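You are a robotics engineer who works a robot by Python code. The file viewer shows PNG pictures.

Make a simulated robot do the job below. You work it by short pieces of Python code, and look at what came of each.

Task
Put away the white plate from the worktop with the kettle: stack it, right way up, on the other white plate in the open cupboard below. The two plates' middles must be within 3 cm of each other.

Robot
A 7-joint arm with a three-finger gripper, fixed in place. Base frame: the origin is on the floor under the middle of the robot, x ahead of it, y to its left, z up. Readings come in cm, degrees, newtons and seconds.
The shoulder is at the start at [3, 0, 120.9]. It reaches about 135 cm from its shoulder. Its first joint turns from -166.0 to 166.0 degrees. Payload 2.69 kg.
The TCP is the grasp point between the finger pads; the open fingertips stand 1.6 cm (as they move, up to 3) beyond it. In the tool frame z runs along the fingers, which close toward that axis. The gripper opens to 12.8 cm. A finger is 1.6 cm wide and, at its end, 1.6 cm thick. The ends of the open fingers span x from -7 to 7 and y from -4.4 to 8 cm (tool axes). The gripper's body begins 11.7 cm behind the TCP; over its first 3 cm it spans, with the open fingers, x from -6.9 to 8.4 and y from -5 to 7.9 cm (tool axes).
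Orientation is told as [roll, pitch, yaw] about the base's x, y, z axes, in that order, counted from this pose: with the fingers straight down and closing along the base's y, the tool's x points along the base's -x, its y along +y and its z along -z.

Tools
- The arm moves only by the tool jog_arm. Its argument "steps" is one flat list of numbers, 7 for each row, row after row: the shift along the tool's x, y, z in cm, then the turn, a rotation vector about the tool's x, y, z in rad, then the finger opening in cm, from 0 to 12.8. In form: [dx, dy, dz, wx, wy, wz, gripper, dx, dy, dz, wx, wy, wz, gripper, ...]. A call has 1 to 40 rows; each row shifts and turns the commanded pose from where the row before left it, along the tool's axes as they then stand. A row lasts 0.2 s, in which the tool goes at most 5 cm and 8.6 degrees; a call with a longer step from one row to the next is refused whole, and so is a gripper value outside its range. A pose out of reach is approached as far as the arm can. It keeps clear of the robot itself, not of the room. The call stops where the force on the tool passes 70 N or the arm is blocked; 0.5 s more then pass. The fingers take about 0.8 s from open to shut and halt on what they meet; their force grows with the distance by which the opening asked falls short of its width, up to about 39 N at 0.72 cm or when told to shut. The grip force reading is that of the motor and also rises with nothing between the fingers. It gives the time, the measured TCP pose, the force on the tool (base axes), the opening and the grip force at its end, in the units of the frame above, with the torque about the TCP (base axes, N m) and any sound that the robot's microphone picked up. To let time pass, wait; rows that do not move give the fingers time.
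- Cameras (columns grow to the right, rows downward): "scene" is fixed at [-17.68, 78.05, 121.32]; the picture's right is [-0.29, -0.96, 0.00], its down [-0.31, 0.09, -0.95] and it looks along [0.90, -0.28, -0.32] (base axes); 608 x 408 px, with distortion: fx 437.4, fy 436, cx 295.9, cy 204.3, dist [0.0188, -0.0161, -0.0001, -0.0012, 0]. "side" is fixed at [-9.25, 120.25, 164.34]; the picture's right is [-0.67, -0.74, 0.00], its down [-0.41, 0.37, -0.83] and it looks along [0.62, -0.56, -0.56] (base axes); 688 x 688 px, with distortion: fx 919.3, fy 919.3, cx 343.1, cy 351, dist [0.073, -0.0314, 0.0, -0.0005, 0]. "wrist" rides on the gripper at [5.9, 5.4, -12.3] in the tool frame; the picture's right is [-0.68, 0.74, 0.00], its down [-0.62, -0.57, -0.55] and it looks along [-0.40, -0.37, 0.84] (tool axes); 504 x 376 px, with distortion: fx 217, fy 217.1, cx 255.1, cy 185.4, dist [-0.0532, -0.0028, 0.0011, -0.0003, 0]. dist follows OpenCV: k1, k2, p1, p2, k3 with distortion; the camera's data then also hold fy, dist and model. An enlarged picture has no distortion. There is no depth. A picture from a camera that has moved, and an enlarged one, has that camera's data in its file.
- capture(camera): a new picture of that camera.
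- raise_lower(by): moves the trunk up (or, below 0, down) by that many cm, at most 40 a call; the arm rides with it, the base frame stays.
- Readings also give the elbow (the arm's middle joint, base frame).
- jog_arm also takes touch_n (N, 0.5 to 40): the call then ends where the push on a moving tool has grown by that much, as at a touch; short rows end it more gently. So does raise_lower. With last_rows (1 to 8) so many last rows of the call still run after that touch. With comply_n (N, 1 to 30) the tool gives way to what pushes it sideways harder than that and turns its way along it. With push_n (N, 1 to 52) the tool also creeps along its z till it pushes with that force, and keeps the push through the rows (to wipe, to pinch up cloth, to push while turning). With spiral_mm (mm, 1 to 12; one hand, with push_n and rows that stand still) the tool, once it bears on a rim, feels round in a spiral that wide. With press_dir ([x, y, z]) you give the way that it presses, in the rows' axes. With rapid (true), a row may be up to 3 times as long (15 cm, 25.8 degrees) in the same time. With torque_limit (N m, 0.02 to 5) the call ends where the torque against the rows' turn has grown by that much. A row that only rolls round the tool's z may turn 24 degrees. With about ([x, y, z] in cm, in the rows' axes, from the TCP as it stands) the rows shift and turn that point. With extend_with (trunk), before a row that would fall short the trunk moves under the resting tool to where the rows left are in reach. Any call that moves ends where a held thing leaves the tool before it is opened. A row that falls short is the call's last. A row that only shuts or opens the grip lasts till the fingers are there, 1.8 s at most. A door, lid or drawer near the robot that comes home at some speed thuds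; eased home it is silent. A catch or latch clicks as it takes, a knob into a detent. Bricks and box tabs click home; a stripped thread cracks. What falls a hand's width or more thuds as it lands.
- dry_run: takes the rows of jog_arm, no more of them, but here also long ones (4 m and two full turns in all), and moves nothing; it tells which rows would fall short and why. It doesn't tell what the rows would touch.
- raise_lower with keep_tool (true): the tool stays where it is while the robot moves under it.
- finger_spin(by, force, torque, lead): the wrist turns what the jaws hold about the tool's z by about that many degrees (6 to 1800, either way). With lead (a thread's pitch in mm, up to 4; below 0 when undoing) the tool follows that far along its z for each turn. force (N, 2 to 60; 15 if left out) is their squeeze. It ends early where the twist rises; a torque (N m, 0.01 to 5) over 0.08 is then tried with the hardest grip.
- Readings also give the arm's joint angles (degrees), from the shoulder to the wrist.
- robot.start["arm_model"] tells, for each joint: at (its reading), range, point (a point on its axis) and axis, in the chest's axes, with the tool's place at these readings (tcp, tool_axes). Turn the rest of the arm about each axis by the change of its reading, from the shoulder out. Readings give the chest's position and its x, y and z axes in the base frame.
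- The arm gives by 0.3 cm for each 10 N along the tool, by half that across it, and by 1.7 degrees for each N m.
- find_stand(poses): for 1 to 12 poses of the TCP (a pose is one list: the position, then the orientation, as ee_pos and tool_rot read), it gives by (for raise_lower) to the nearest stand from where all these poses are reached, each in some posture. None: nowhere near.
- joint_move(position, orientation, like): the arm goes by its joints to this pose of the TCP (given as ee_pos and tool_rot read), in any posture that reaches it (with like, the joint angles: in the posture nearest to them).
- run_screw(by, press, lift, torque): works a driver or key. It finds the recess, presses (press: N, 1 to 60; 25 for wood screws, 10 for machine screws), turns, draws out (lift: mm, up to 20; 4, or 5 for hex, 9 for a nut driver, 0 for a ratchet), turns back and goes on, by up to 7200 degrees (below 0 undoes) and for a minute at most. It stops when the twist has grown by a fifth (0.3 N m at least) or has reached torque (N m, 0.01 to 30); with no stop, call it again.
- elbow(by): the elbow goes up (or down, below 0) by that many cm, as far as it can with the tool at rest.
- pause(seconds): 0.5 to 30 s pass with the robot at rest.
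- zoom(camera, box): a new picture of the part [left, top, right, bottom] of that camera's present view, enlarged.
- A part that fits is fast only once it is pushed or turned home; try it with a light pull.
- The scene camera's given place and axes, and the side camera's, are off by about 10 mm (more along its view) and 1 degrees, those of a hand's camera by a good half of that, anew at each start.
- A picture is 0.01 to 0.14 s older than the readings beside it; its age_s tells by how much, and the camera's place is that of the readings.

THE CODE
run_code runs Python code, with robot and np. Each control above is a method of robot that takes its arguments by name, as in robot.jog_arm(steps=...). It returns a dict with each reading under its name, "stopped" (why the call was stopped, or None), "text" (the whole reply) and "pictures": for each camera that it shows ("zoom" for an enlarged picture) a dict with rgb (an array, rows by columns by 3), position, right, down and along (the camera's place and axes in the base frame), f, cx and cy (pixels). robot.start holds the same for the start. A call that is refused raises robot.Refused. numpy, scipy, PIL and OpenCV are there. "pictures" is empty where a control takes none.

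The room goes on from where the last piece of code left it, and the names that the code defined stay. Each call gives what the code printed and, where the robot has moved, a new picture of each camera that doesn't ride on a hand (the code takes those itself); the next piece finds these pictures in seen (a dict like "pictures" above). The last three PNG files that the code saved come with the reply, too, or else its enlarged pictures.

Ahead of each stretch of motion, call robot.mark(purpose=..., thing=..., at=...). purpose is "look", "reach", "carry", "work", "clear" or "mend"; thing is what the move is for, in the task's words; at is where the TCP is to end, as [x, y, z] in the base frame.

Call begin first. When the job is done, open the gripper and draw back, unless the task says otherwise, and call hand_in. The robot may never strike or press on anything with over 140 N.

Request:
begin()

```text
The code runs in /workdir/runs/start0.
t: 0.0
ee_pos: [34.15, 59.08, 113.22]
tool_rot: [0.1, 0.0, 0.1]
ft_force: [-0.8, -0.4, -0.1]
ft_torque: [-0.02, -0.01, 0.0]
opening: 12.78
finger_force: 0.0
joint angles: [-62.2, 5.0, 32.8, 88.0, 0.0, 54.2, 62.2]
elbow: [13.62, 20.37, 167.54]
trunk travel left (down, up): [-15.6, 19.4]
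chest position: [-0.04, 0.05, 120.85]
chest axes: [[1.0, -0.0001, 0.0], [0.0001, 1.0, -0.0001], [0.0, 0.0001, 1.0]]
at 0 s; pictures: scene, side
```

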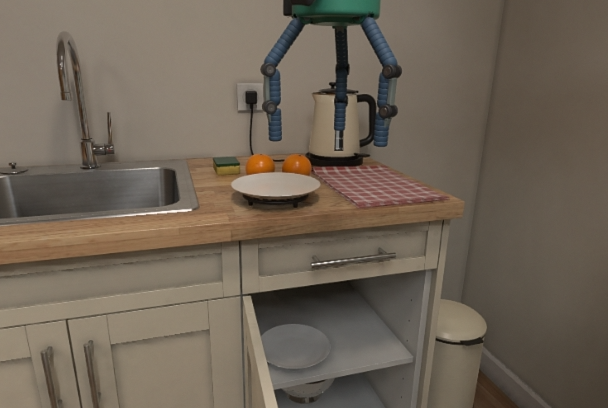

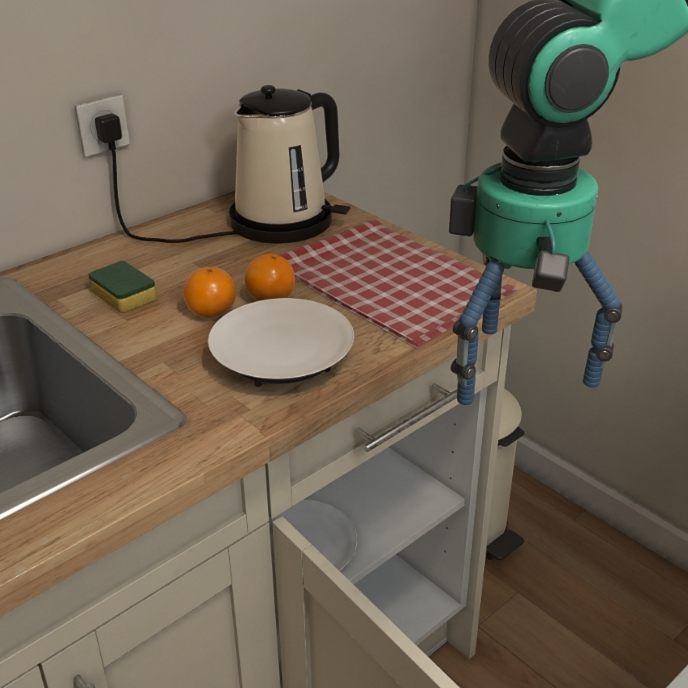

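```python
import pprint
from PIL import Image
s=robot.start
print({k:v for k,v in s.items() if k not in('pictures',)})
for k,p in s['pictures'].items():
    print(k,{a:b for a,b in p.items() if a!='rgb'})
w=robot.capture(camera='wrist')
Image.fromarray(w['pictures']['wrist']['rgb']).save('w0.png')
print({a:b for a,b in w['pictures']['wrist'].items() if a!='rgb'})
z1=robot.zoom(camera='scene',box=[215,140,335,230])['pictures']['zoom']
z2=robot.zoom(camera='scene',box=[230,280,430,408])['pictures']['zoom']
Image.fromarray(z1['rgb']).save('z1.png');Image.fromarray(z2['rgb']).save('z2.png')
print({a:b for a,b in z1.items() if a!='rgb'},z1['rgb'].shape)
```

```text
{'stopped': None, 'text': 't: 0.0\nee_pos: [34.15, 59.08, 113.22]\ntool_rot: [0.1, 0.0, 0.1]\nft_force: [-0.8, -0.4, -0.1]\nft_torque: [-0.02, -0.01, 0.0]\nopening: 12.78\nfinger_force: 0.0\njoint angles: [-62.2, 5.0, 32.8, 88.0, 0.0, 54.2, 62.2]\nelbow: [13.62, 20.37, 167.54]\ntrunk travel left (down, up): [-15.6, 19.4]\nchest position: [-0.04, 0.05, 120.85]\nchest axes: [[1.0, -0.0001, 0.0], [0.0001, 1.0, -0.0001], [0.0, 0.0001, 1.0]]', 't': 0.0, 'ee_pos': [34.15, 59.08, 113.22], 'tool_rot': [0.1, 0.0, 0.1], 'ft_force': [-0.8, -0.4, -0.1], 'ft_torque': [-0.02, -0.01, 0.0], 'opening': 12.78, 'finger_force': 0.0, 'joint angles': [-62.2, 5.0, 32.8, 88.0, 0.0, 54.2, 62.2], 'elbow': [13.62, 20.37, 167.54], 'trunk travel left (down, up)': [-15.6, 19.4], 'chest position': [-0.04, 0.05, 120.85], 'chest axes': [[1.0, -0.0001, 0.0], [0.0001, 1.0, -0.0001], [0.0, 0.0001, 1.0]], 'arm_model': {'at': [-62.21, 5.01, 32.83, 87.99, 0.0, 54.17, 62.21], 'range': [[-164.0, 164.0], [-84.0, 118.0], [-26.0, 95.0], [2.0, 147.0], [-164.0, 164.0], [-115.0, 115.0], [-172.0, 172.0]], 'point': [[3.0, -0.01, -17.77], [2.99, -0.01, 0.03], [4.12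, 2.11, 27.48], [13.65, 20.21, 46.49], [21.04, 34.22, 40.61], [34.12, 59.04, 20.36], [34.12, 59.04, 13.36]], 'axis': [[0.0, 0.0001, -1.0], [-0.8847, 0.4662, 0.0], [-0.8847, 0.4662, 0.0], [-0.8847, 0.4662, 0.0], [0.378, 0.7174, -0.5852], [-0.8847, 0.4662, 0.0], [0.0001, 0.0001, -1.0]], 'slides': [False, False, False, False, False, False, False], 'tcp': [34.12, 59.05, -7.64], 'tool_axes': [[-1.0, -0.0001, -0.0001], [-0.0001, 1.0, 0.0001], [0.0001, 0.0001, -1.0]]}}
scene {'position': array([-17.68,  78.05, 121.32]), 'right': array([-0.2949, -0.9555,  0.    ]), 'down': array([-0.3074,  0.0949, -0.9468]), 'along': array([ 0.9047, -0.2792, -0.3217]), 'f': 437.4, 'cx': 295.9, 'cy': 204.3, 'fy': 436.0, 'dist': array([ 0.0188, -0.0161, -0.0001, -0.0012,  0.    ]), 'model': 'radial', 'age_s': 0.112}
wrist {'position': array([ 28.35,  64.56, 125.47]), 'right': array([6.770e-01, 7.359e-01, 1.000e-04]), 'down': array([ 0.6155, -0.5663,  0.5481]), 'along': array([ 0.4034, -0.3711, -0.8364]), 'f': 217.0, 'cx': 255.1, 'cy': 185.4, 'fy': 217.1, 'dist': array([-0.0532, -0.0028,  0.0011, -0.0003,  0.    ]), 'model': 'radial', 'age_s': 0.143}
side {'position': array([ -9.25, 120.25, 164.34]), 'right': array([-0.6714, -0.7411,  0.    ]), 'down': array([-0.4132,  0.3744, -0.8301]), 'along': array([ 0.6152, -0.5574, -0.5576]), 'f': 919.3, 'cx': 343.1, 'cy': 351.0, 'fy': 919.3, 'dist': array([ 0.073 , -0.0314,  0.    , -0.0005,  0.    ]), 'model': 'radial', 'age_s': 0.13}
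{'position': array([ 28.35,  64.56, 125.47]), 'right': array([6.770e-01, 7.359e-01, 1.000e-04]), 'down': array([ 0.6155, -0.5663,  0.5481]), 'along': array([ 0.4034, -0.3711, -0.8364]), 'f': 217.0, 'cx': 255.1, 'cy': 185.4, 'fy': 217.1, 'dist': array([-0.0532, -0.0028,  0.0011, -0.0003,  0.    ]), 'model': 'radial', 'age_s': 0.143}
{'position': array([-17.68,  78.05, 121.32]), 'right': array([-0.2949, -0.9555,  0.    ]), 'down': array([-0.3074,  0.0949, -0.9468]), 'along': array([ 0.9047, -0.2792, -0.3217]), 'f': 1985.5, 'cx': 398.5, 'cy': 292.5, 'age_s': 0.112} (410, 608, 3)
at 0 s; pictures: w0.png, z1.png, z2.png
```

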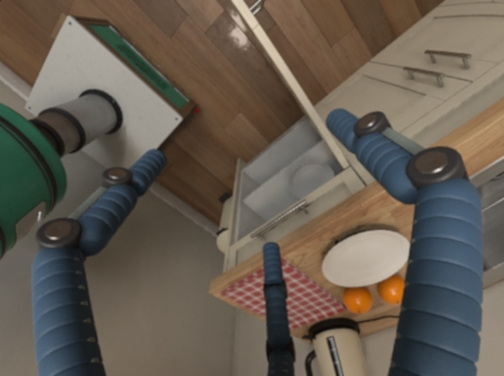

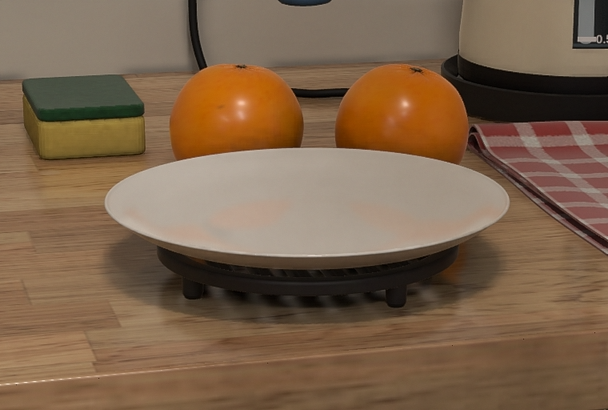

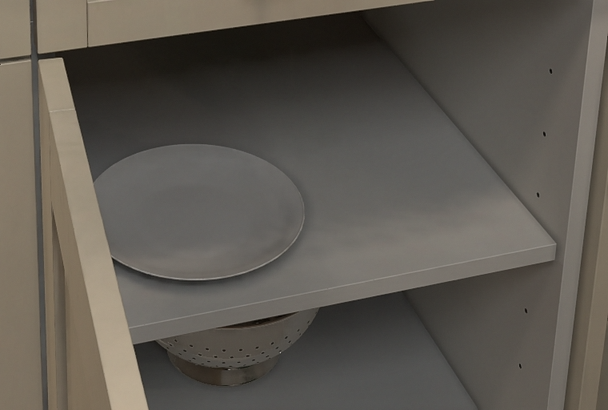

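```python
z3=robot.zoom(camera='side',box=[190,250,370,400])['pictures']['zoom']
z4=robot.zoom(camera='side',box=[250,380,530,680])['pictures']['zoom']
z5=robot.zoom(camera='wrist',box=[200,100,440,330])['pictures']['zoom']
for n,z in (('z3',z3),('z4',z4),('z5',z5)):
    Image.fromarray(z['rgb']).save(n+'.png'); print(z['rgb'].shape,z['f'],z['cx'],z['cy'])
```

```text
(688, 688, 3) 3521.0 584.9 443.4
(688, 688, 3) 2127.9 235.8 -67.1
(376, 504, 3) 330.6 142.4 138.3
at 0 s; pictures: z3.png, z4.png, z5.png
```

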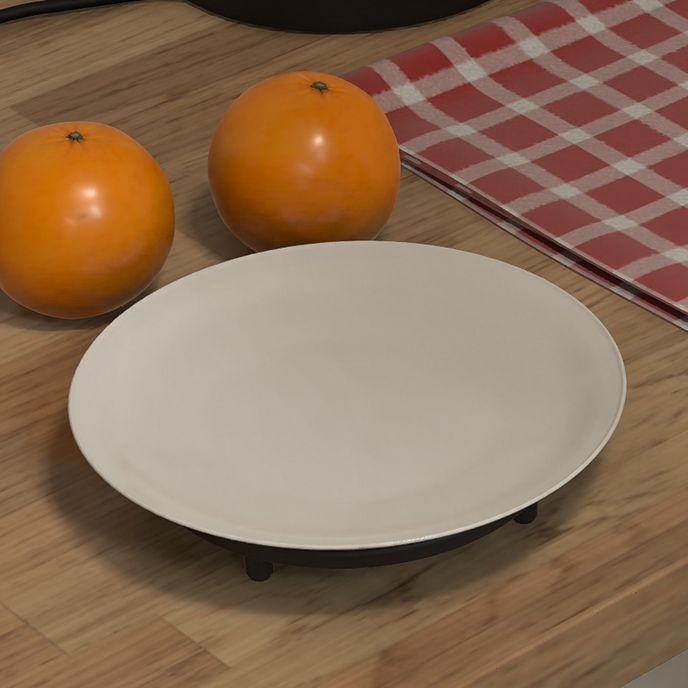

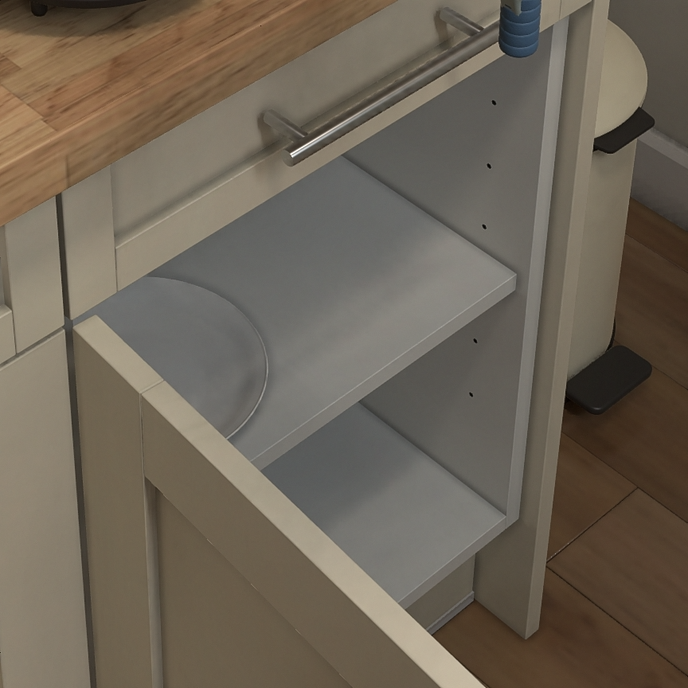

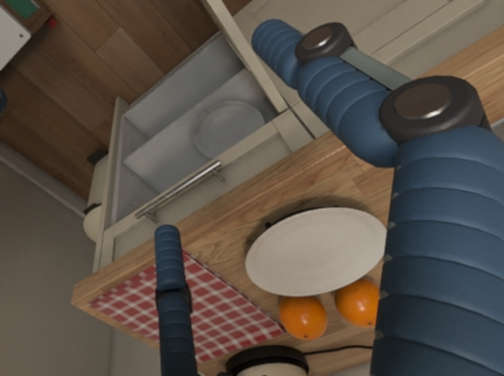

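```python
import cv2
from scipy.optimize import least_squares
from scipy.spatial.transform import Rotation as Rot
np.set_printoptions(precision=2,suppress=True)
SC=s['pictures']['scene'];SI=s['pictures']['side'];W0=w['pictures']['wrist']
def ray(p,u,v):
    K=np.array([[p['f'],0,p['cx']],[0,p.get('fy',p['f']),p['cy']],[0,0,1]])
    d=p.get('dist',None)
    if d is not None:
        x,y=cv2.undistortPoints(np.array([[[u,v]]],float),K,np.array(d,float))[0,0]
    else: x,y=(u-p['cx'])/K[0,0],(v-p['cy'])/K[1,1]
    r=x*np.array(p['right'])+y*np.array(p['down'])+np.array(p['along'])
    return np.array(p['position'],float),r/np.linalg.norm(r)
def proj(p,P):
    P=np.atleast_2d(P)-p['position']
    c=np.stack([P@p['right'],P@p['down'],P@p['along']],1)
    x=c[:,0]/c[:,2];y=c[:,1]/c[:,2]
    d=p.get('dist',None)
    if d is not None:
        r2=x*x+y*y;k=1+d[0]*r2+d[1]*r2**2+d[4]*r2**3
        x,y=x*k+2*d[2]*x*y+d[3]*(r2+2*x*x),y*k+d[2]*(r2+2*y*y)+2*d[3]*x*y
    return np.stack([x*p['f']+p['cx'],y*p.get('fy',p['f'])+p['cy']],1)
def tri(*obs):
    A=np.zeros((3,3));b=np.zeros(3);rs=[ray(*o) for o in obs]
    for o,r in rs:
        M=np.eye(3)-np.outer(r,r);A+=M;b+=M@o
    P=np.linalg.solve(A,b)
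    return P,[round(float(np.linalg.norm(np.cross(P-o,r))),2) for o,r in rs]
def onz(p,u,v,z):
    o,r=ray(p,u,v);return o+r*(z-o[2])/r[2]
C={'orL':((z1,241,67),(z3,75,136)),'orR':((z1,416,70),(z3,319,87)),
'shelfFR':((z2,555,244),(z4,516,273)),'doorIn':((z2,62,58),(z4,97,316)),'doorOut':((z2,39,60),(z4,74,325)),
'pin1':((z2,551,71),(z4,494,102)),'pin2':((z2,544,134),(z4,489,166)),'pin3':((z2,538,195),(z4,485,227)),'pin4':((z2,526,311),(z4,475,341)),'pin5':((z2,520,366),(z4,471,395)),
'wtcorner':((SC,464,202),(SI,536,290)),'foot1':((z1,192,297),(z3,259,577)),'foot2':((z1,396,305),(z3,526,520))}
for k,o in C.items(): print(k,*tri(*o))
z6=robot.zoom(camera='scene',box=[240,0,420,160])['pictures']['zoom']
z7=robot.zoom(camera='side',box=[420,150,660,420])['pictures']['zoom']
z8=robot.zoom(camera='scene',box=[220,170,480,320])['pictures']['zoom']
for n,z in (('z6',z6),('z7',z7),('z8',z8)):
    Image.fromarray(z['rgb']).save(n+'.png')
```

```text
orL [95.63 52.73 96.24] [0.17, 0.17]
orR [92.58 42.8  96.07] [0.19, 0.19]
shelfFR [73.45 13.94 39.49] [1.03, 1.03]
doorIn [68.08 62.02 70.43] [0.38, 0.38]
doorOut [68.36 63.65 70.45] [0.44, 0.44]
pin1 [77.87 13.34 55.32] [0.76, 0.76]
pin2 [77.62 13.59 48.7 ] [0.84, 0.84]
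pin3 [77.33 13.77 42.13] [0.92, 0.92]
pin4 [77.15 13.96 28.76] [1.07, 1.07]
pin5 [76.77 14.3  22.45] [1.13, 1.13]
wtcorner [67.08  8.59 87.72] [0.41, 0.41]
foot1 [74.69 60.17 89.46] [0.19, 0.19]
foot2 [71.02 50.63 89.32] [0.25, 0.25]
at 0 s; pictures: z6.png, z7.png, z8.png
```

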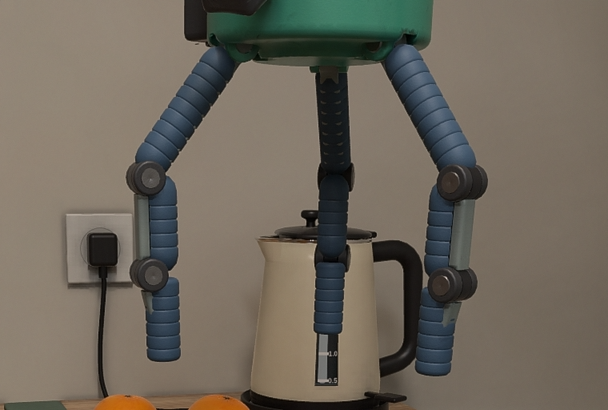

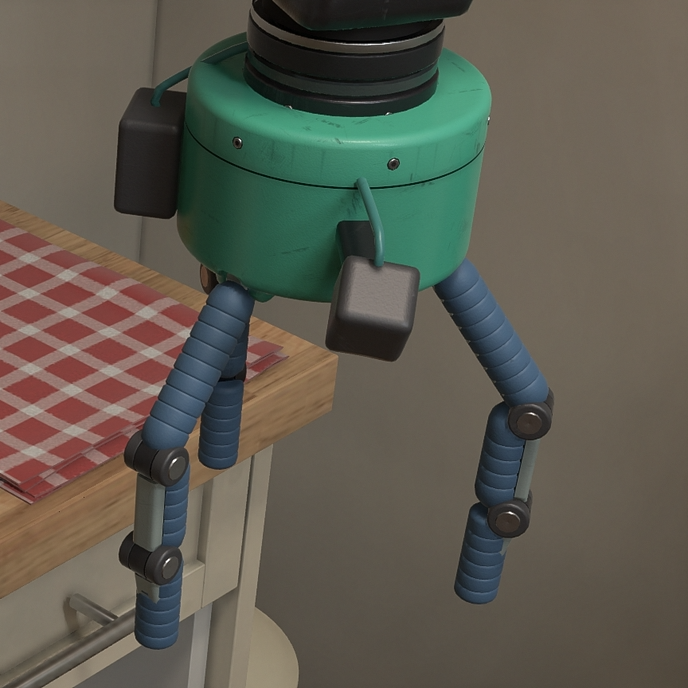

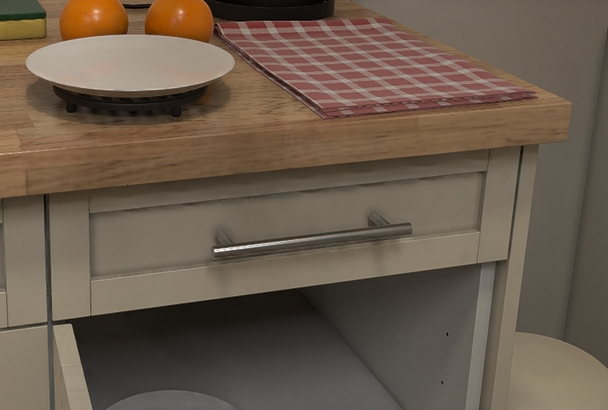

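```python
def Z(cam,box,name=None):
    z=robot.zoom(camera=cam,box=box)['pictures']['zoom']
    if name: Image.fromarray(z['rgb']).save(name+'.png')
    return z
za=Z('scene',[226,156,326,223])
zb=Z('scene',[246,312,346,379])
zc=Z('wrist',[315,215,420,295])
def big(z,name,k=2,gain=1):
    im=np.clip(z['rgb'].astype(float)*gain,0,255).astype(np.uint8)
    Image.fromarray(cv2.resize(im,None,fx=k,fy=k,interpolation=cv2.INTER_CUBIC)).save(name+'.png')
big(za,'za',2,1.3);big(zb,'zb',2,1.6);big(zc,'zc',2,1.2)
```

```text
at 0 s; pictures: za.png, zb.png, zc.png
```

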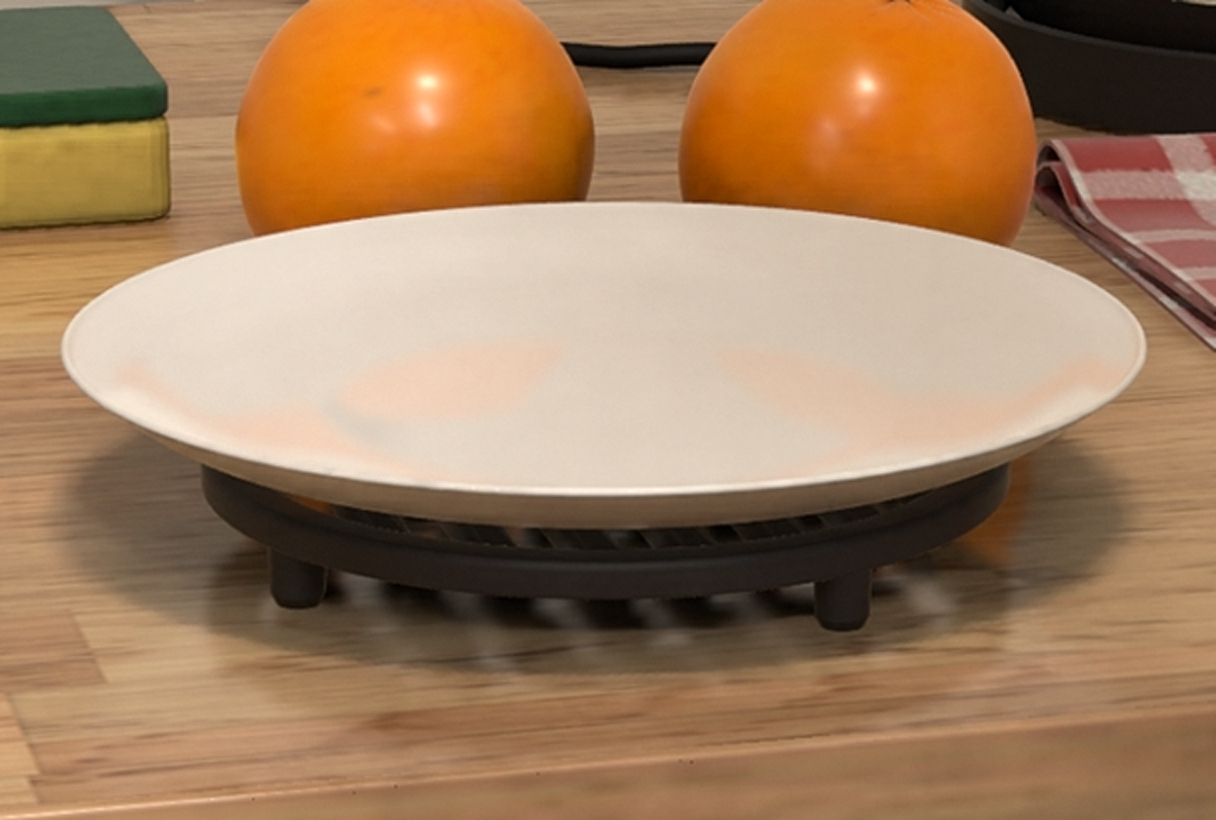

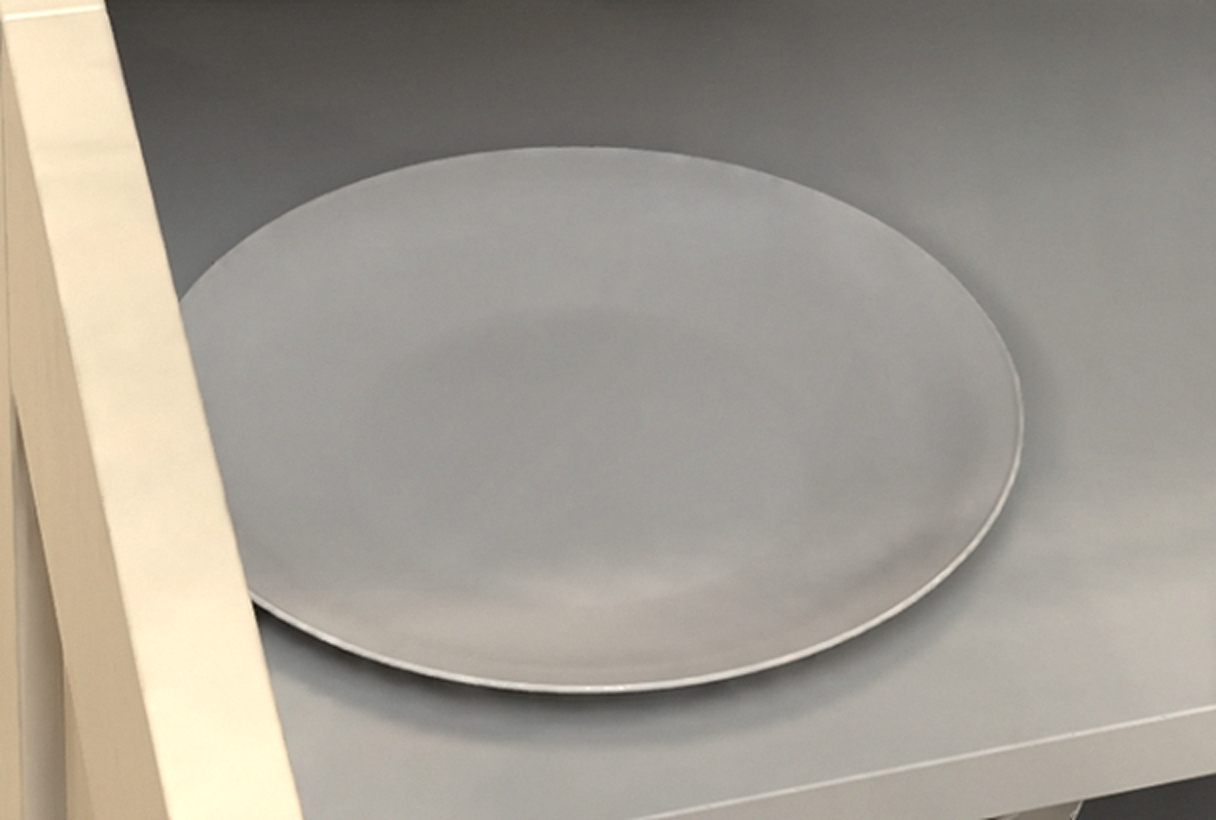

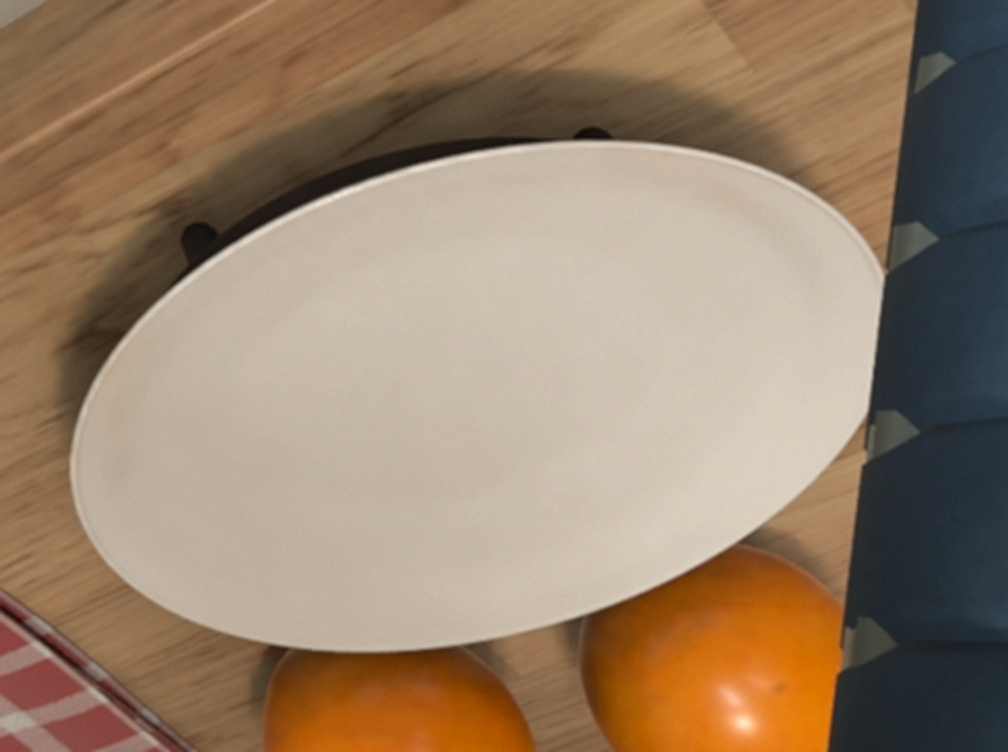

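```python
zd=Z('wrist',[235,115,365,215]);big(zd,'zd',2,1.4)
ze=Z('wrist',[200,190,340,300]);big(ze,'ze',2,1.4)
zf=Z('wrist',[300,250,430,350]);big(zf,'zf',2,1.3)
```

```text
at 0 s; pictures: zd.png, ze.png, zf.png
```

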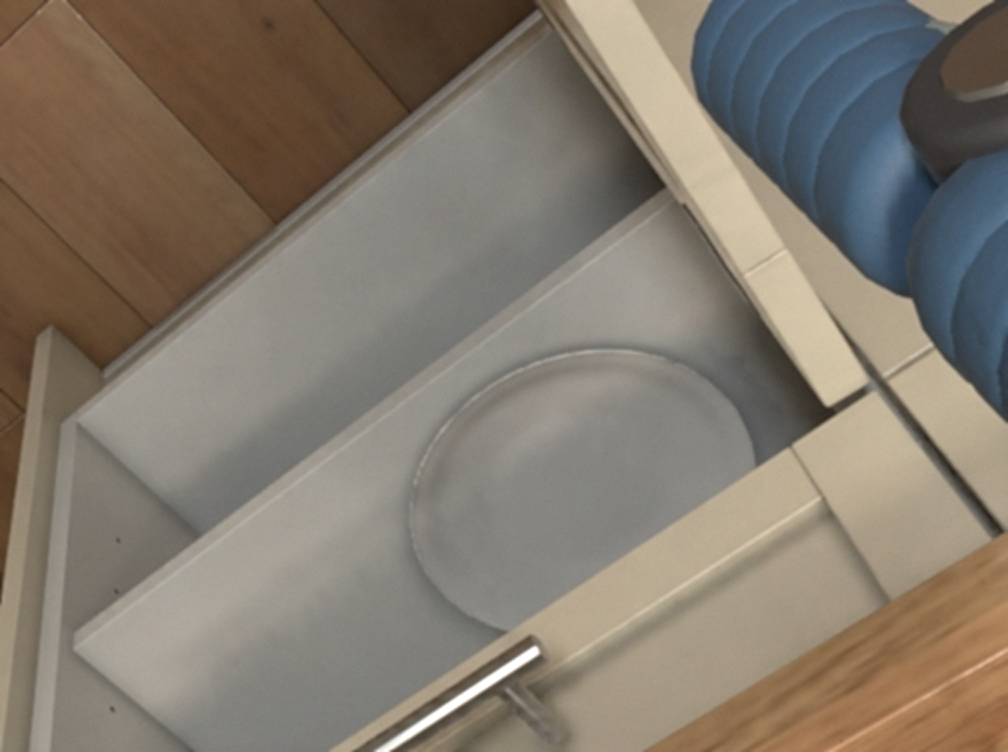

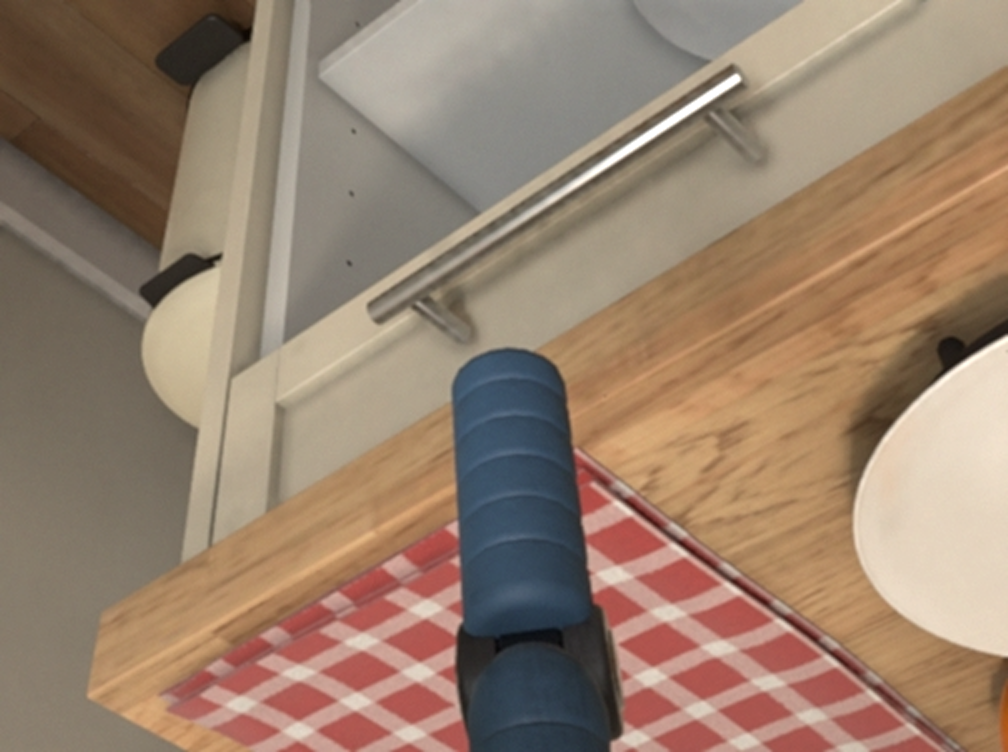

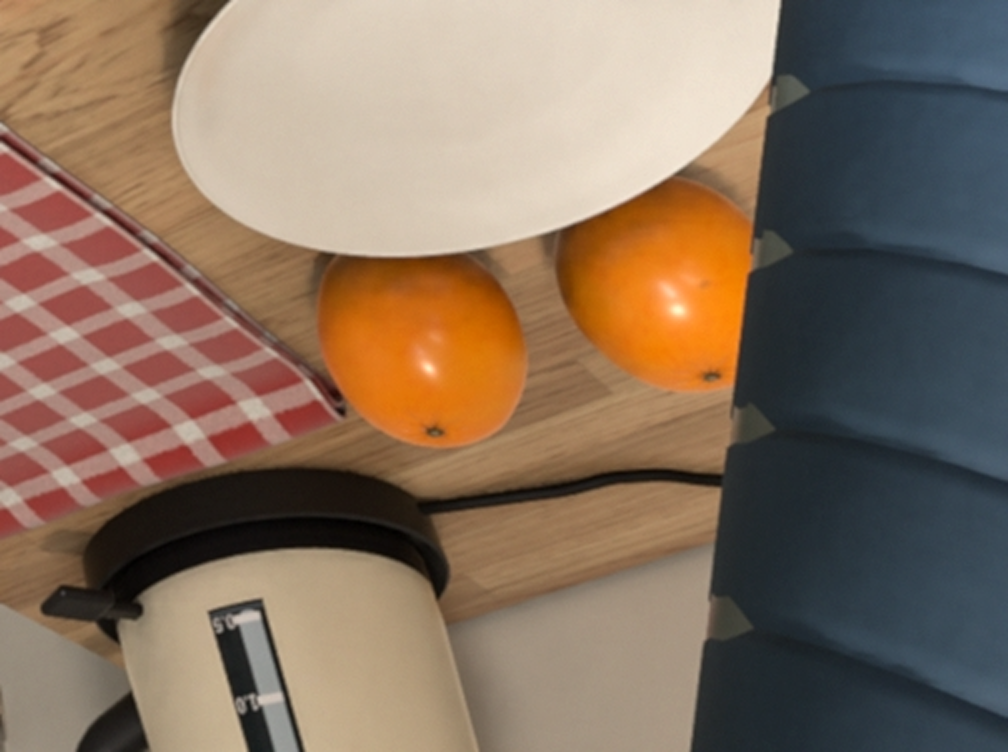

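```python
zg=Z('wrist',[0,0,300,220]);big(zg,'zg',2,1.2)
zh=Z('side',[230,270,560,560]);big(zh,'zh',1.5,1.3)
big(z8,'z8',2,1.4)
```

```text
at 0 s; pictures: zg.png, zh.png, z8.png
```

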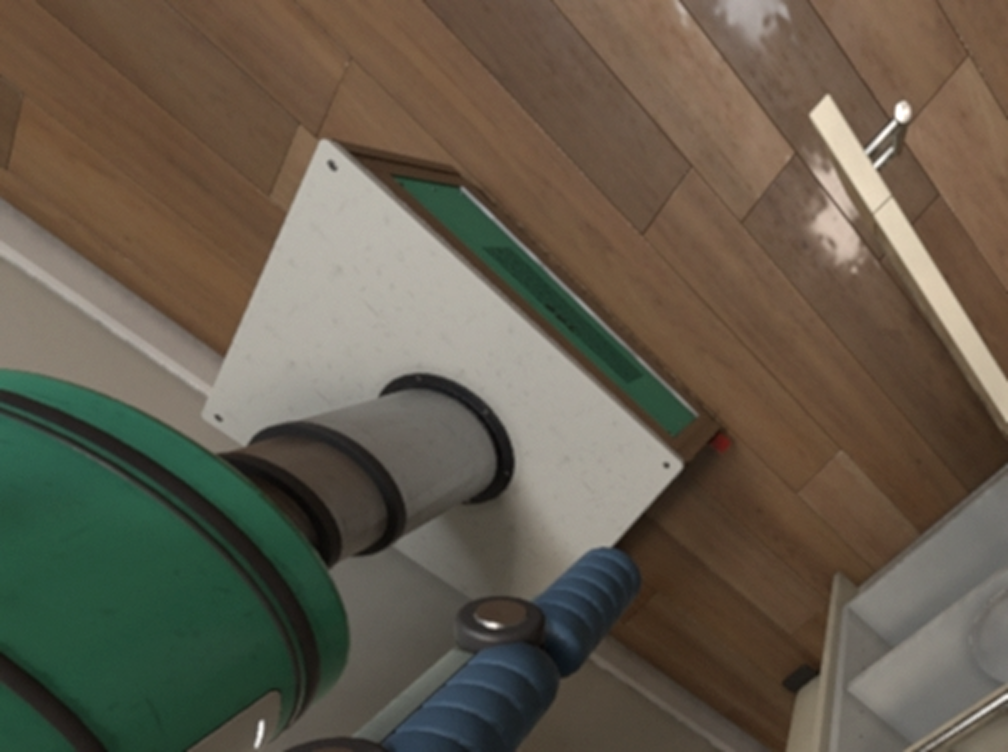

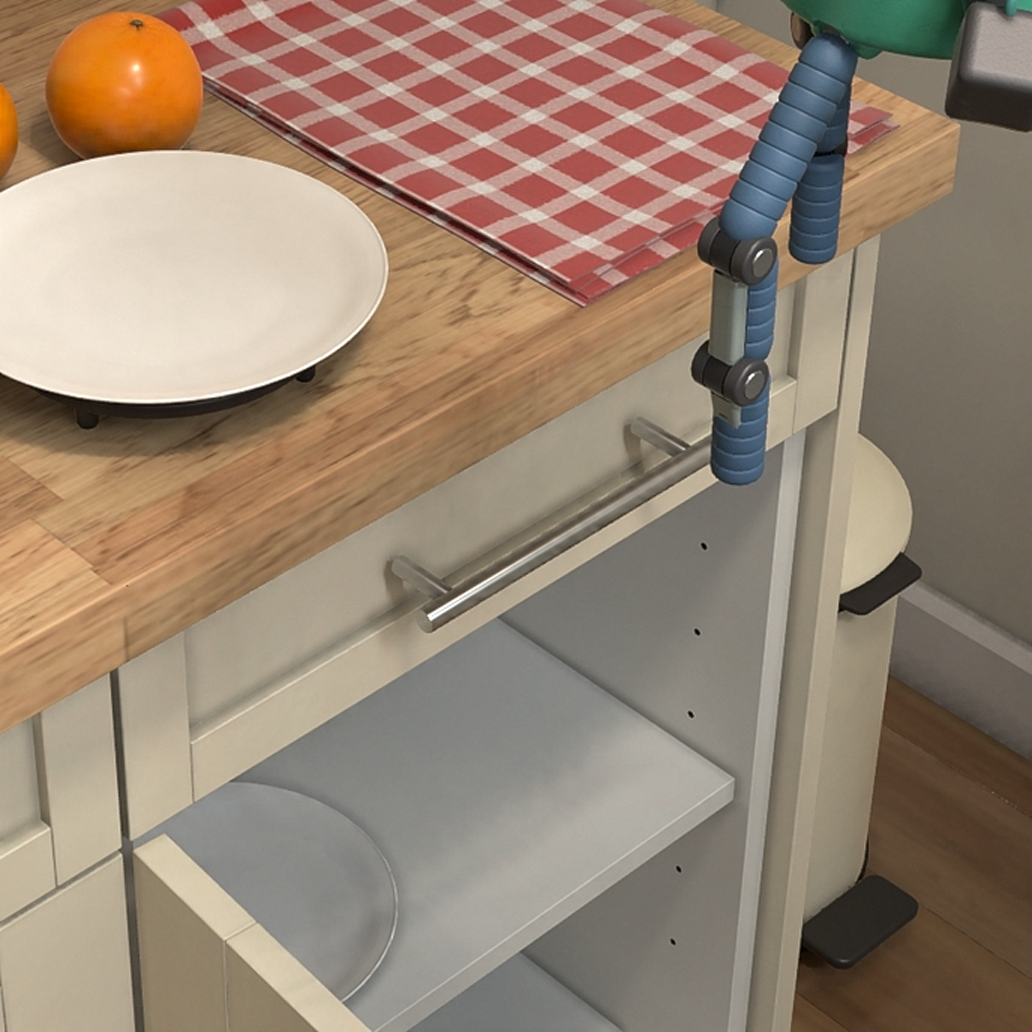

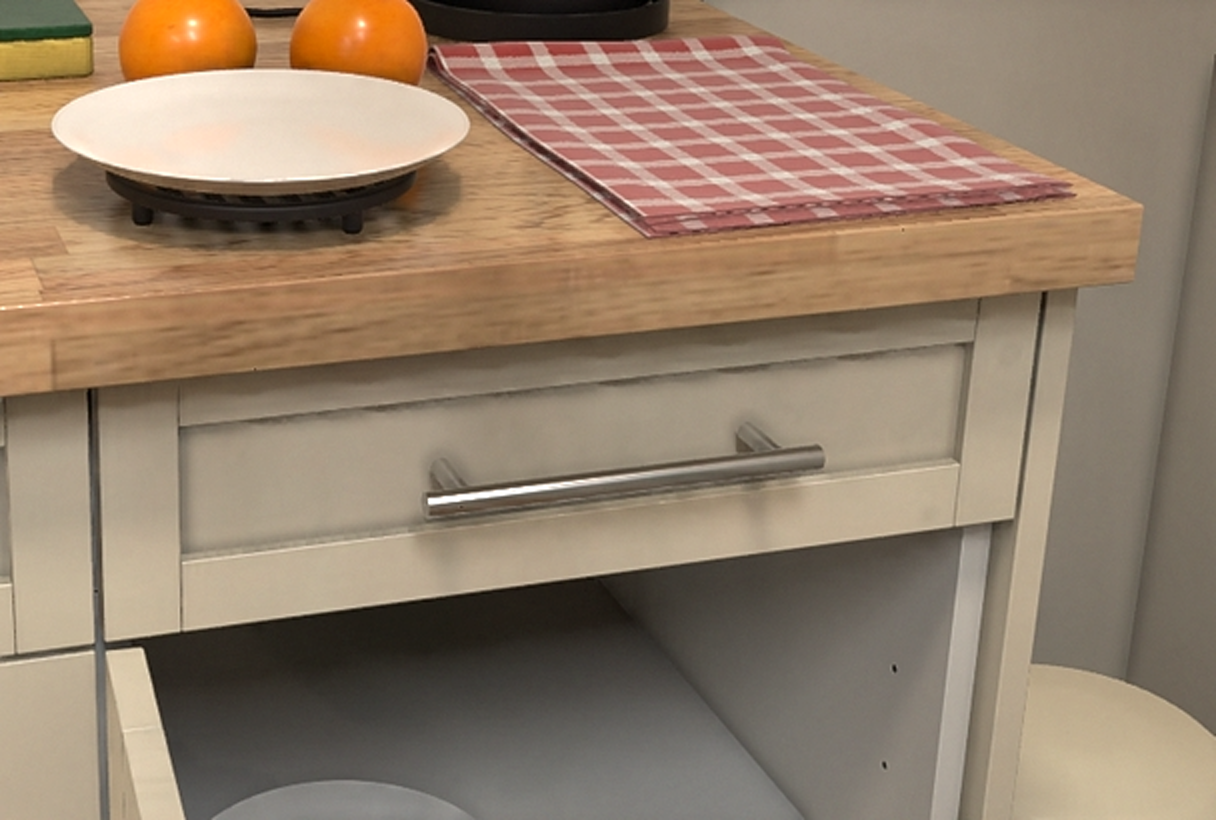

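```python
def Rtool(rpy):
    return Rot.from_euler('xyz',rpy,degrees=True).as_matrix()@np.diag([-1,1,-1.])
def rpy_of(R): return Rot.from_matrix(R@np.diag([-1,1,-1.])).as_euler('xyz',degrees=True)
for z in (SC,z1,z2,z6,z8,za,zb): z['cam']='scene'
for z in (SI,z3,z4,z7,zh): z['cam']='side'
for z in (W0,z5,zc,zd,ze,zf,zg): z['cam']='wrist'
def o(z,u,v,k=1): return (z,(u+.5)/k-.5,(v+.5)/k-.5)
OBS={
'orL':[o(z1,241,67),o(z3,75,136),o(zf,712,376,2)],
'orR':[o(z1,416,70),o(z3,319,87),o(zf,435,431,2)],
'shelfFR':[o(z2,555,244),o(z4,516,273),o(zd,74,649,2)],
'doorIn':[o(z2,62,58),o(z4,97,316),o(zd,828,407,2)],
'doorOut':[o(z2,39,60),o(z4,74,325),o(zd,867,383,2)],
'djIn':[o(zb,104,10,2),o(zh,257,922,1.5),o(zd,745,274,2)],
'djOut':[o(zb,4,19,2),o(zh,225,940,1.5),o(zd,786,250,2)],
'pin1':[o(z2,551,71),o(z4,494,102),o(ze,349,263,2)],
'pin2':[o(z2,544,134),o(z4,489,166),o(ze,351,193,2)],
'pin3':[o(z2,538,195),o(z4,485,227),o(ze,353,131,2)],
'pin4':[o(z2,526,311),o(z4,475,341),o(zd,117,591,2)],
'pin5':[o(z2,520,366),o(z4,471,395),o(zd,118,540,2)],
'wtT':[o(z8,1142,205,2),o(zh,958,122,1.5),o(ze,88,695,2)],
'wtB':[o(z8,1136,281,2),o(zh,953,190,1.5),o(ze,101,614,2)],
'dILL':[o(z8,182,561,2),o(zh,191,742,1.5),o(zd,822,497,2)],
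'dJL':[o(z8,182,631,2),o(zh,193,802,1.5),o(zd,791,446,2)],
'dILR':[o(z8,959,462,2),o(zh,796,380,1.5),o(ze,277,404,2)],
'dBR':[o(z8,1014,518,2),o(zh,836,408,1.5),o(ze,232,378,2)],
'dBL':[o(z8,105,641,2),o(zh,131,840,1.5),o(zd,876,390,2)],
'towel':[o(z8,648,237,2),o(zh,584,305,1.5),o(ze,578,450,2)],
'floor1':[o(z4,527,639),o(zd,52,326,2)],
'foot1':[o(za,298,600,2),o(z3,259,573)],
'foot2':[o(za,842,623,2),o(z3,526,517),o(zc,198,231,2)],
'fA':[o(z6,163,358),o(z7,157,637)],
'fB':[o(z6,327,331),o(z7,218,459)],
'fC':[o(z6,432,372),o(z7,475,592)],
}
R0=Rtool(s['tool_rot']);P0=np.array(s['ee_pos'])
KNOWN={'fA':P0+R0@[0,7.2,1.6],'fB':P0+R0@[-6.235,-3.6,1.6],'fC':P0+R0@[6.235,-3.6,1.6]}
for k in KNOWN: print(k,KNOWN[k],tri(*OBS[k]))
CAMS=['scene','side','wrist']
def corr(p,cp):
    q=dict(p);M=np.stack([p['right'],p['down'],p['along']],1)
    c=cp[p['cam']]
    M2=M@Rot.from_rotvec(np.radians(c[3:])).as_matrix()
    q['position']=p['position']+M@c[:3];q['right'],q['down'],q['along']=M2.T
    return q
def BA(OBS,KNOWN,extra=None):
    names=list(OBS)
    x0=np.concatenate([np.zeros(18)]+[tri(*OBS[k])[0] for k in names])
    def un(x): return {c:x[6*i:6*i+6] for i,c in enumerate(CAMS)},{k:x[18+3*i:21+3*i] for i,k in enumerate(names)}
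    def res(x):
        cp,P=un(x);r=[]
        for c in CAMS:
            k=.55 if c=='wrist' else 1
            r+=list(cp[c]/(k*np.array([.7,.7,1.2,.7,.7,.7])))
        cache={}
        for k in names:
            for z,u,v in OBS[k]:
                if id(z) not in cache: cache[id(z)]=corr(z,cp)
                r+=list((proj(cache[id(z)],P[k])[0]-[u,v])/(2.5 if k[0]=='f' else 1.0))
        for k in KNOWN: r+=list((P[k]-KNOWN[k])/.15)
        for a in ('pin2','pin3','pin4','pin5'): r+=list((P[a]-P['pin1'])[:2]/.05)
        for a,b in (('dILL','dILR'),('dBL','dBR'),('dJL','dBL'),('doorIn','djIn'),('doorOut','djOut'),('doorIn','doorOut')): r.append((P[a]-P[b])[2]/.05)
        for a in ('foot1','foot2','towel'): r.append((P[a]-P['wtT'])[2]/.2)
        r.append(P['floor1'][2]/.1)
        if extra: r+=extra(P)
        return np.array(r)
    sol=least_squares(res,x0)
    cp,P=un(sol.x)
    sd=np.sqrt(np.diag(np.linalg.inv(sol.jac.T@sol.jac)))
    return cp,P,un(sd),sol
cp,P,sd,sol=BA(OBS,KNOWN)
print(sol.cost*2,len(sol.fun)-len(sol.x));print(cp)
for k in P: print(k,P[k],sd[1][k])
RIM1=[o(za,*p,2) for p in [(61,350),(1147,350),(605,201),(600,496),(253,237),(1010,246),(120,285),(300,472),(900,474),(1100,408),(110,411)]]+[o(z3,*p) for p in [(68,405),(627,385),(360,240),(335,550),(256,253),(190,528),(530,503),(150,295),(550,283)]]+[o(zc,*p,2) for p in [(70,470),(600,140),(370,653),(740,543),(215,256),(830,202),(130,585)]]
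RIM2=[o(zb,*p,2) for p in [(575,146),(1024,425),(595,694),(180,300),(252,600),(850,203),(900,611),(400,668),(350,184)]]+[o(zh,*p,1.5) for p in [(398,908),(240,782),(345,1001),(340,815)]]+[o(zd,*p,2) for p in [(409,515),(600,348),(754,450),(500,630),(470,398),(700,373)]]
def fitrim(RIM,x0,r=None):
    def res(x):
        out=[]
        th=np.linspace(0,2*np.pi,3000)
        rr=x[3] if r is None else r
        circ=np.stack([x[0]+rr*np.cos(th),x[1]+rr*np.sin(th),x[2]+0*th],1)
        ca={}
        for z,u,v in RIM:
            if id(z) not in ca: ca[id(z)]=proj(corr(z,cp),circ)
            pp=ca[id(z)];d=pp-[u,v];i=min(np.argmin((d**2).sum(1)),2998)
            t=pp[i+1]-pp[i];t/=np.linalg.norm(t);out.append(d[i,0]*t[1]-d[i,1]*t[0])
        return np.array(out)
    so=least_squares(res,x0,diff_step=1e-4);return so.x,so.fun
print(fitrim(RIM1,[78,53,94,10]));print(fitrim(RIM2,[86,45,43,10]))
```

```text
fA [ 34.14  66.28 111.63] (array([ 34.99,  64.46, 111.43]), [0.09, 0.09])
fB [ 40.39  55.49 111.61] (array([ 41.73,  53.03, 111.2 ]), [0.11, 0.11])
fC [ 27.92  55.47 111.61] (array([ 28.84,  53.08, 111.26]), [0.12, 0.12])
24.744634605193 95
{'scene': array([-1.  ,  0.32,  0.53,  0.5 , -0.42, -0.75]), 'side': array([-0.43,  0.4 ,  0.55, -0.37, -0.06,  0.31]), 'wrist': array([-0.16, -0.55, -0.36,  0.09,  0.28, -0.13])}
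orL [91.9  55.64 97.61] [0.55 0.31 0.27]
orR [88.66 46.27 97.59] [0.54 0.32 0.27]
shelfFR [69.9  19.05 44.19] [0.55 0.54 0.71]
doorIn [66.53 63.92 71.84] [0.37 0.23 0.38]
doorOut [66.75 65.5  71.84] [0.37 0.23 0.38]
djIn [59.71 64.4  71.84] [0.32 0.21 0.38]
djOut [59.89 66.04 71.83] [0.32 0.21 0.38]
pin1 [73.64 18.92 59.62] [0.56 0.52 0.56]
pin2 [73.64 18.92 53.14] [0.56 0.52 0.61]
pin3 [73.63 18.91 46.69] [0.56 0.52 0.67]
pin4 [73.64 18.91 33.78] [0.56 0.53 0.79]
pin5 [73.63 18.91 27.33] [0.56 0.53 0.85]
wtT [62.96 14.94 90.68] [0.41 0.47 0.28]
wtB [63.02 14.62 86.64] [0.43 0.5  0.34]
dILL [66.93 61.91 75.86] [0.37 0.23 0.37]
dJL [66.9  61.98 72.27] [0.37 0.23 0.39]
dILR [66.91 20.86 75.86] [0.44 0.45 0.37]
dBR [66.76 17.26 72.27] [0.45 0.48 0.39]
dBL [66.91 65.58 72.27] [0.37 0.23 0.39]
towel [64.34 40.39 90.77] [0.36 0.29 0.28]
floor1 [66.23 17.12 -0.  ] [0.51 0.49 0.1 ]
foot1 [72.52 62.33 90.68] [0.42 0.24 0.28]
foot2 [68.69 53.28 90.72] [0.39 0.24 0.28]
fA [ 34.15  66.26 111.65] [0.12 0.12 0.11]
fB [ 40.4   55.46 111.64] [0.12 0.12 0.11]
fC [ 27.94  55.43 111.64] [0.12 0.12 0.11]
(array([75.15, 55.96, 94.46,  9.99]), array([-0.18, -0.42,  0.87,  0.4 ,  0.54,  2.3 , -0.65,  0.6 ,  1.45,
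        0.02,  0.05, -0.58, -0.11,  0.86,  1.57, -0.28,  0.86, -1.38,
       -2.04, -1.07, -0.04, -0.67,  1.4 ,  0.92, -1.01,  0.42,  0.68]))
(array([81.12, 49.59, 46.26,  9.99]), array([-0.4 ,  0.52,  0.19,  0.44, -0.36,  0.19, -0.02, -0.32,  0.12,
       -0.17, -0.15, -0.8 , -1.55,  0.91,  0.39, -0.11,  0.07,  0.49,
        0.22]))
at 0 s; pictures: none, as the robot has not moved
```

```python
zac=corr(za,cp)
im=cv2.resize(np.clip((za['rgb']/255.)**.6*300,0,255).astype(np.uint8),None,fx=4,fy=4,interpolation=cv2.INTER_CUBIC)
Image.fromarray(im[650:1320,80:1300]).save('a.png')
Image.fromarray(im[650:1320,1150:2370]).save('b.png')
zgc=corr(zg,cp)
for uv in [(809,114),(828,94)]:
    print('door end',onz(zgc,uv[0]/2,uv[1]/2,71.84))
for zz in (40,45,50,55,60):
    print(zz,[onz(zgc,u/2,v/2,zz) for u,v in [(324,138),(685,464),(201,417),(447,438)]])
print('shelf left',onz(corr(zd,cp),678/2,198/2,44.19))
```

```text
door end [18.15 67.23 71.84]
door end [18.31 68.91 71.84]
40 [array([-22.43,  27.36,  40.  ]), array([26.69, 27.91, 40.  ]), array([-22.41, -16.3 ,  40.  ]), array([ 1.81,  6.06, 40.  ])]
45 [array([-19.49,  29.55,  45.  ]), array([26.76, 30.07, 45.  ]), array([-19.48, -11.56,  45.  ]), array([ 3.33,  9.5 , 45.  ])]
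50 [array([-16.55,  31.75,  50.  ]), array([26.82, 32.24, 50.  ]), array([-16.54,  -6.81,  50.  ]), array([ 4.85, 12.94, 50.  ])]
55 [array([-13.62,  33.95,  55.  ]), array([26.88, 34.4 , 55.  ]), array([-13.61,  -2.06,  55.  ]), array([ 6.36, 16.38, 55.  ])]
60 [array([-10.68,  36.14,  60.  ]), array([26.94, 36.56, 60.  ]), array([-10.67,   2.69,  60.  ]), array([ 7.88, 19.82, 60.  ])]
shelf left [69.97 63.87 44.19]
at 0 s; pictures: a.png, b.png
```

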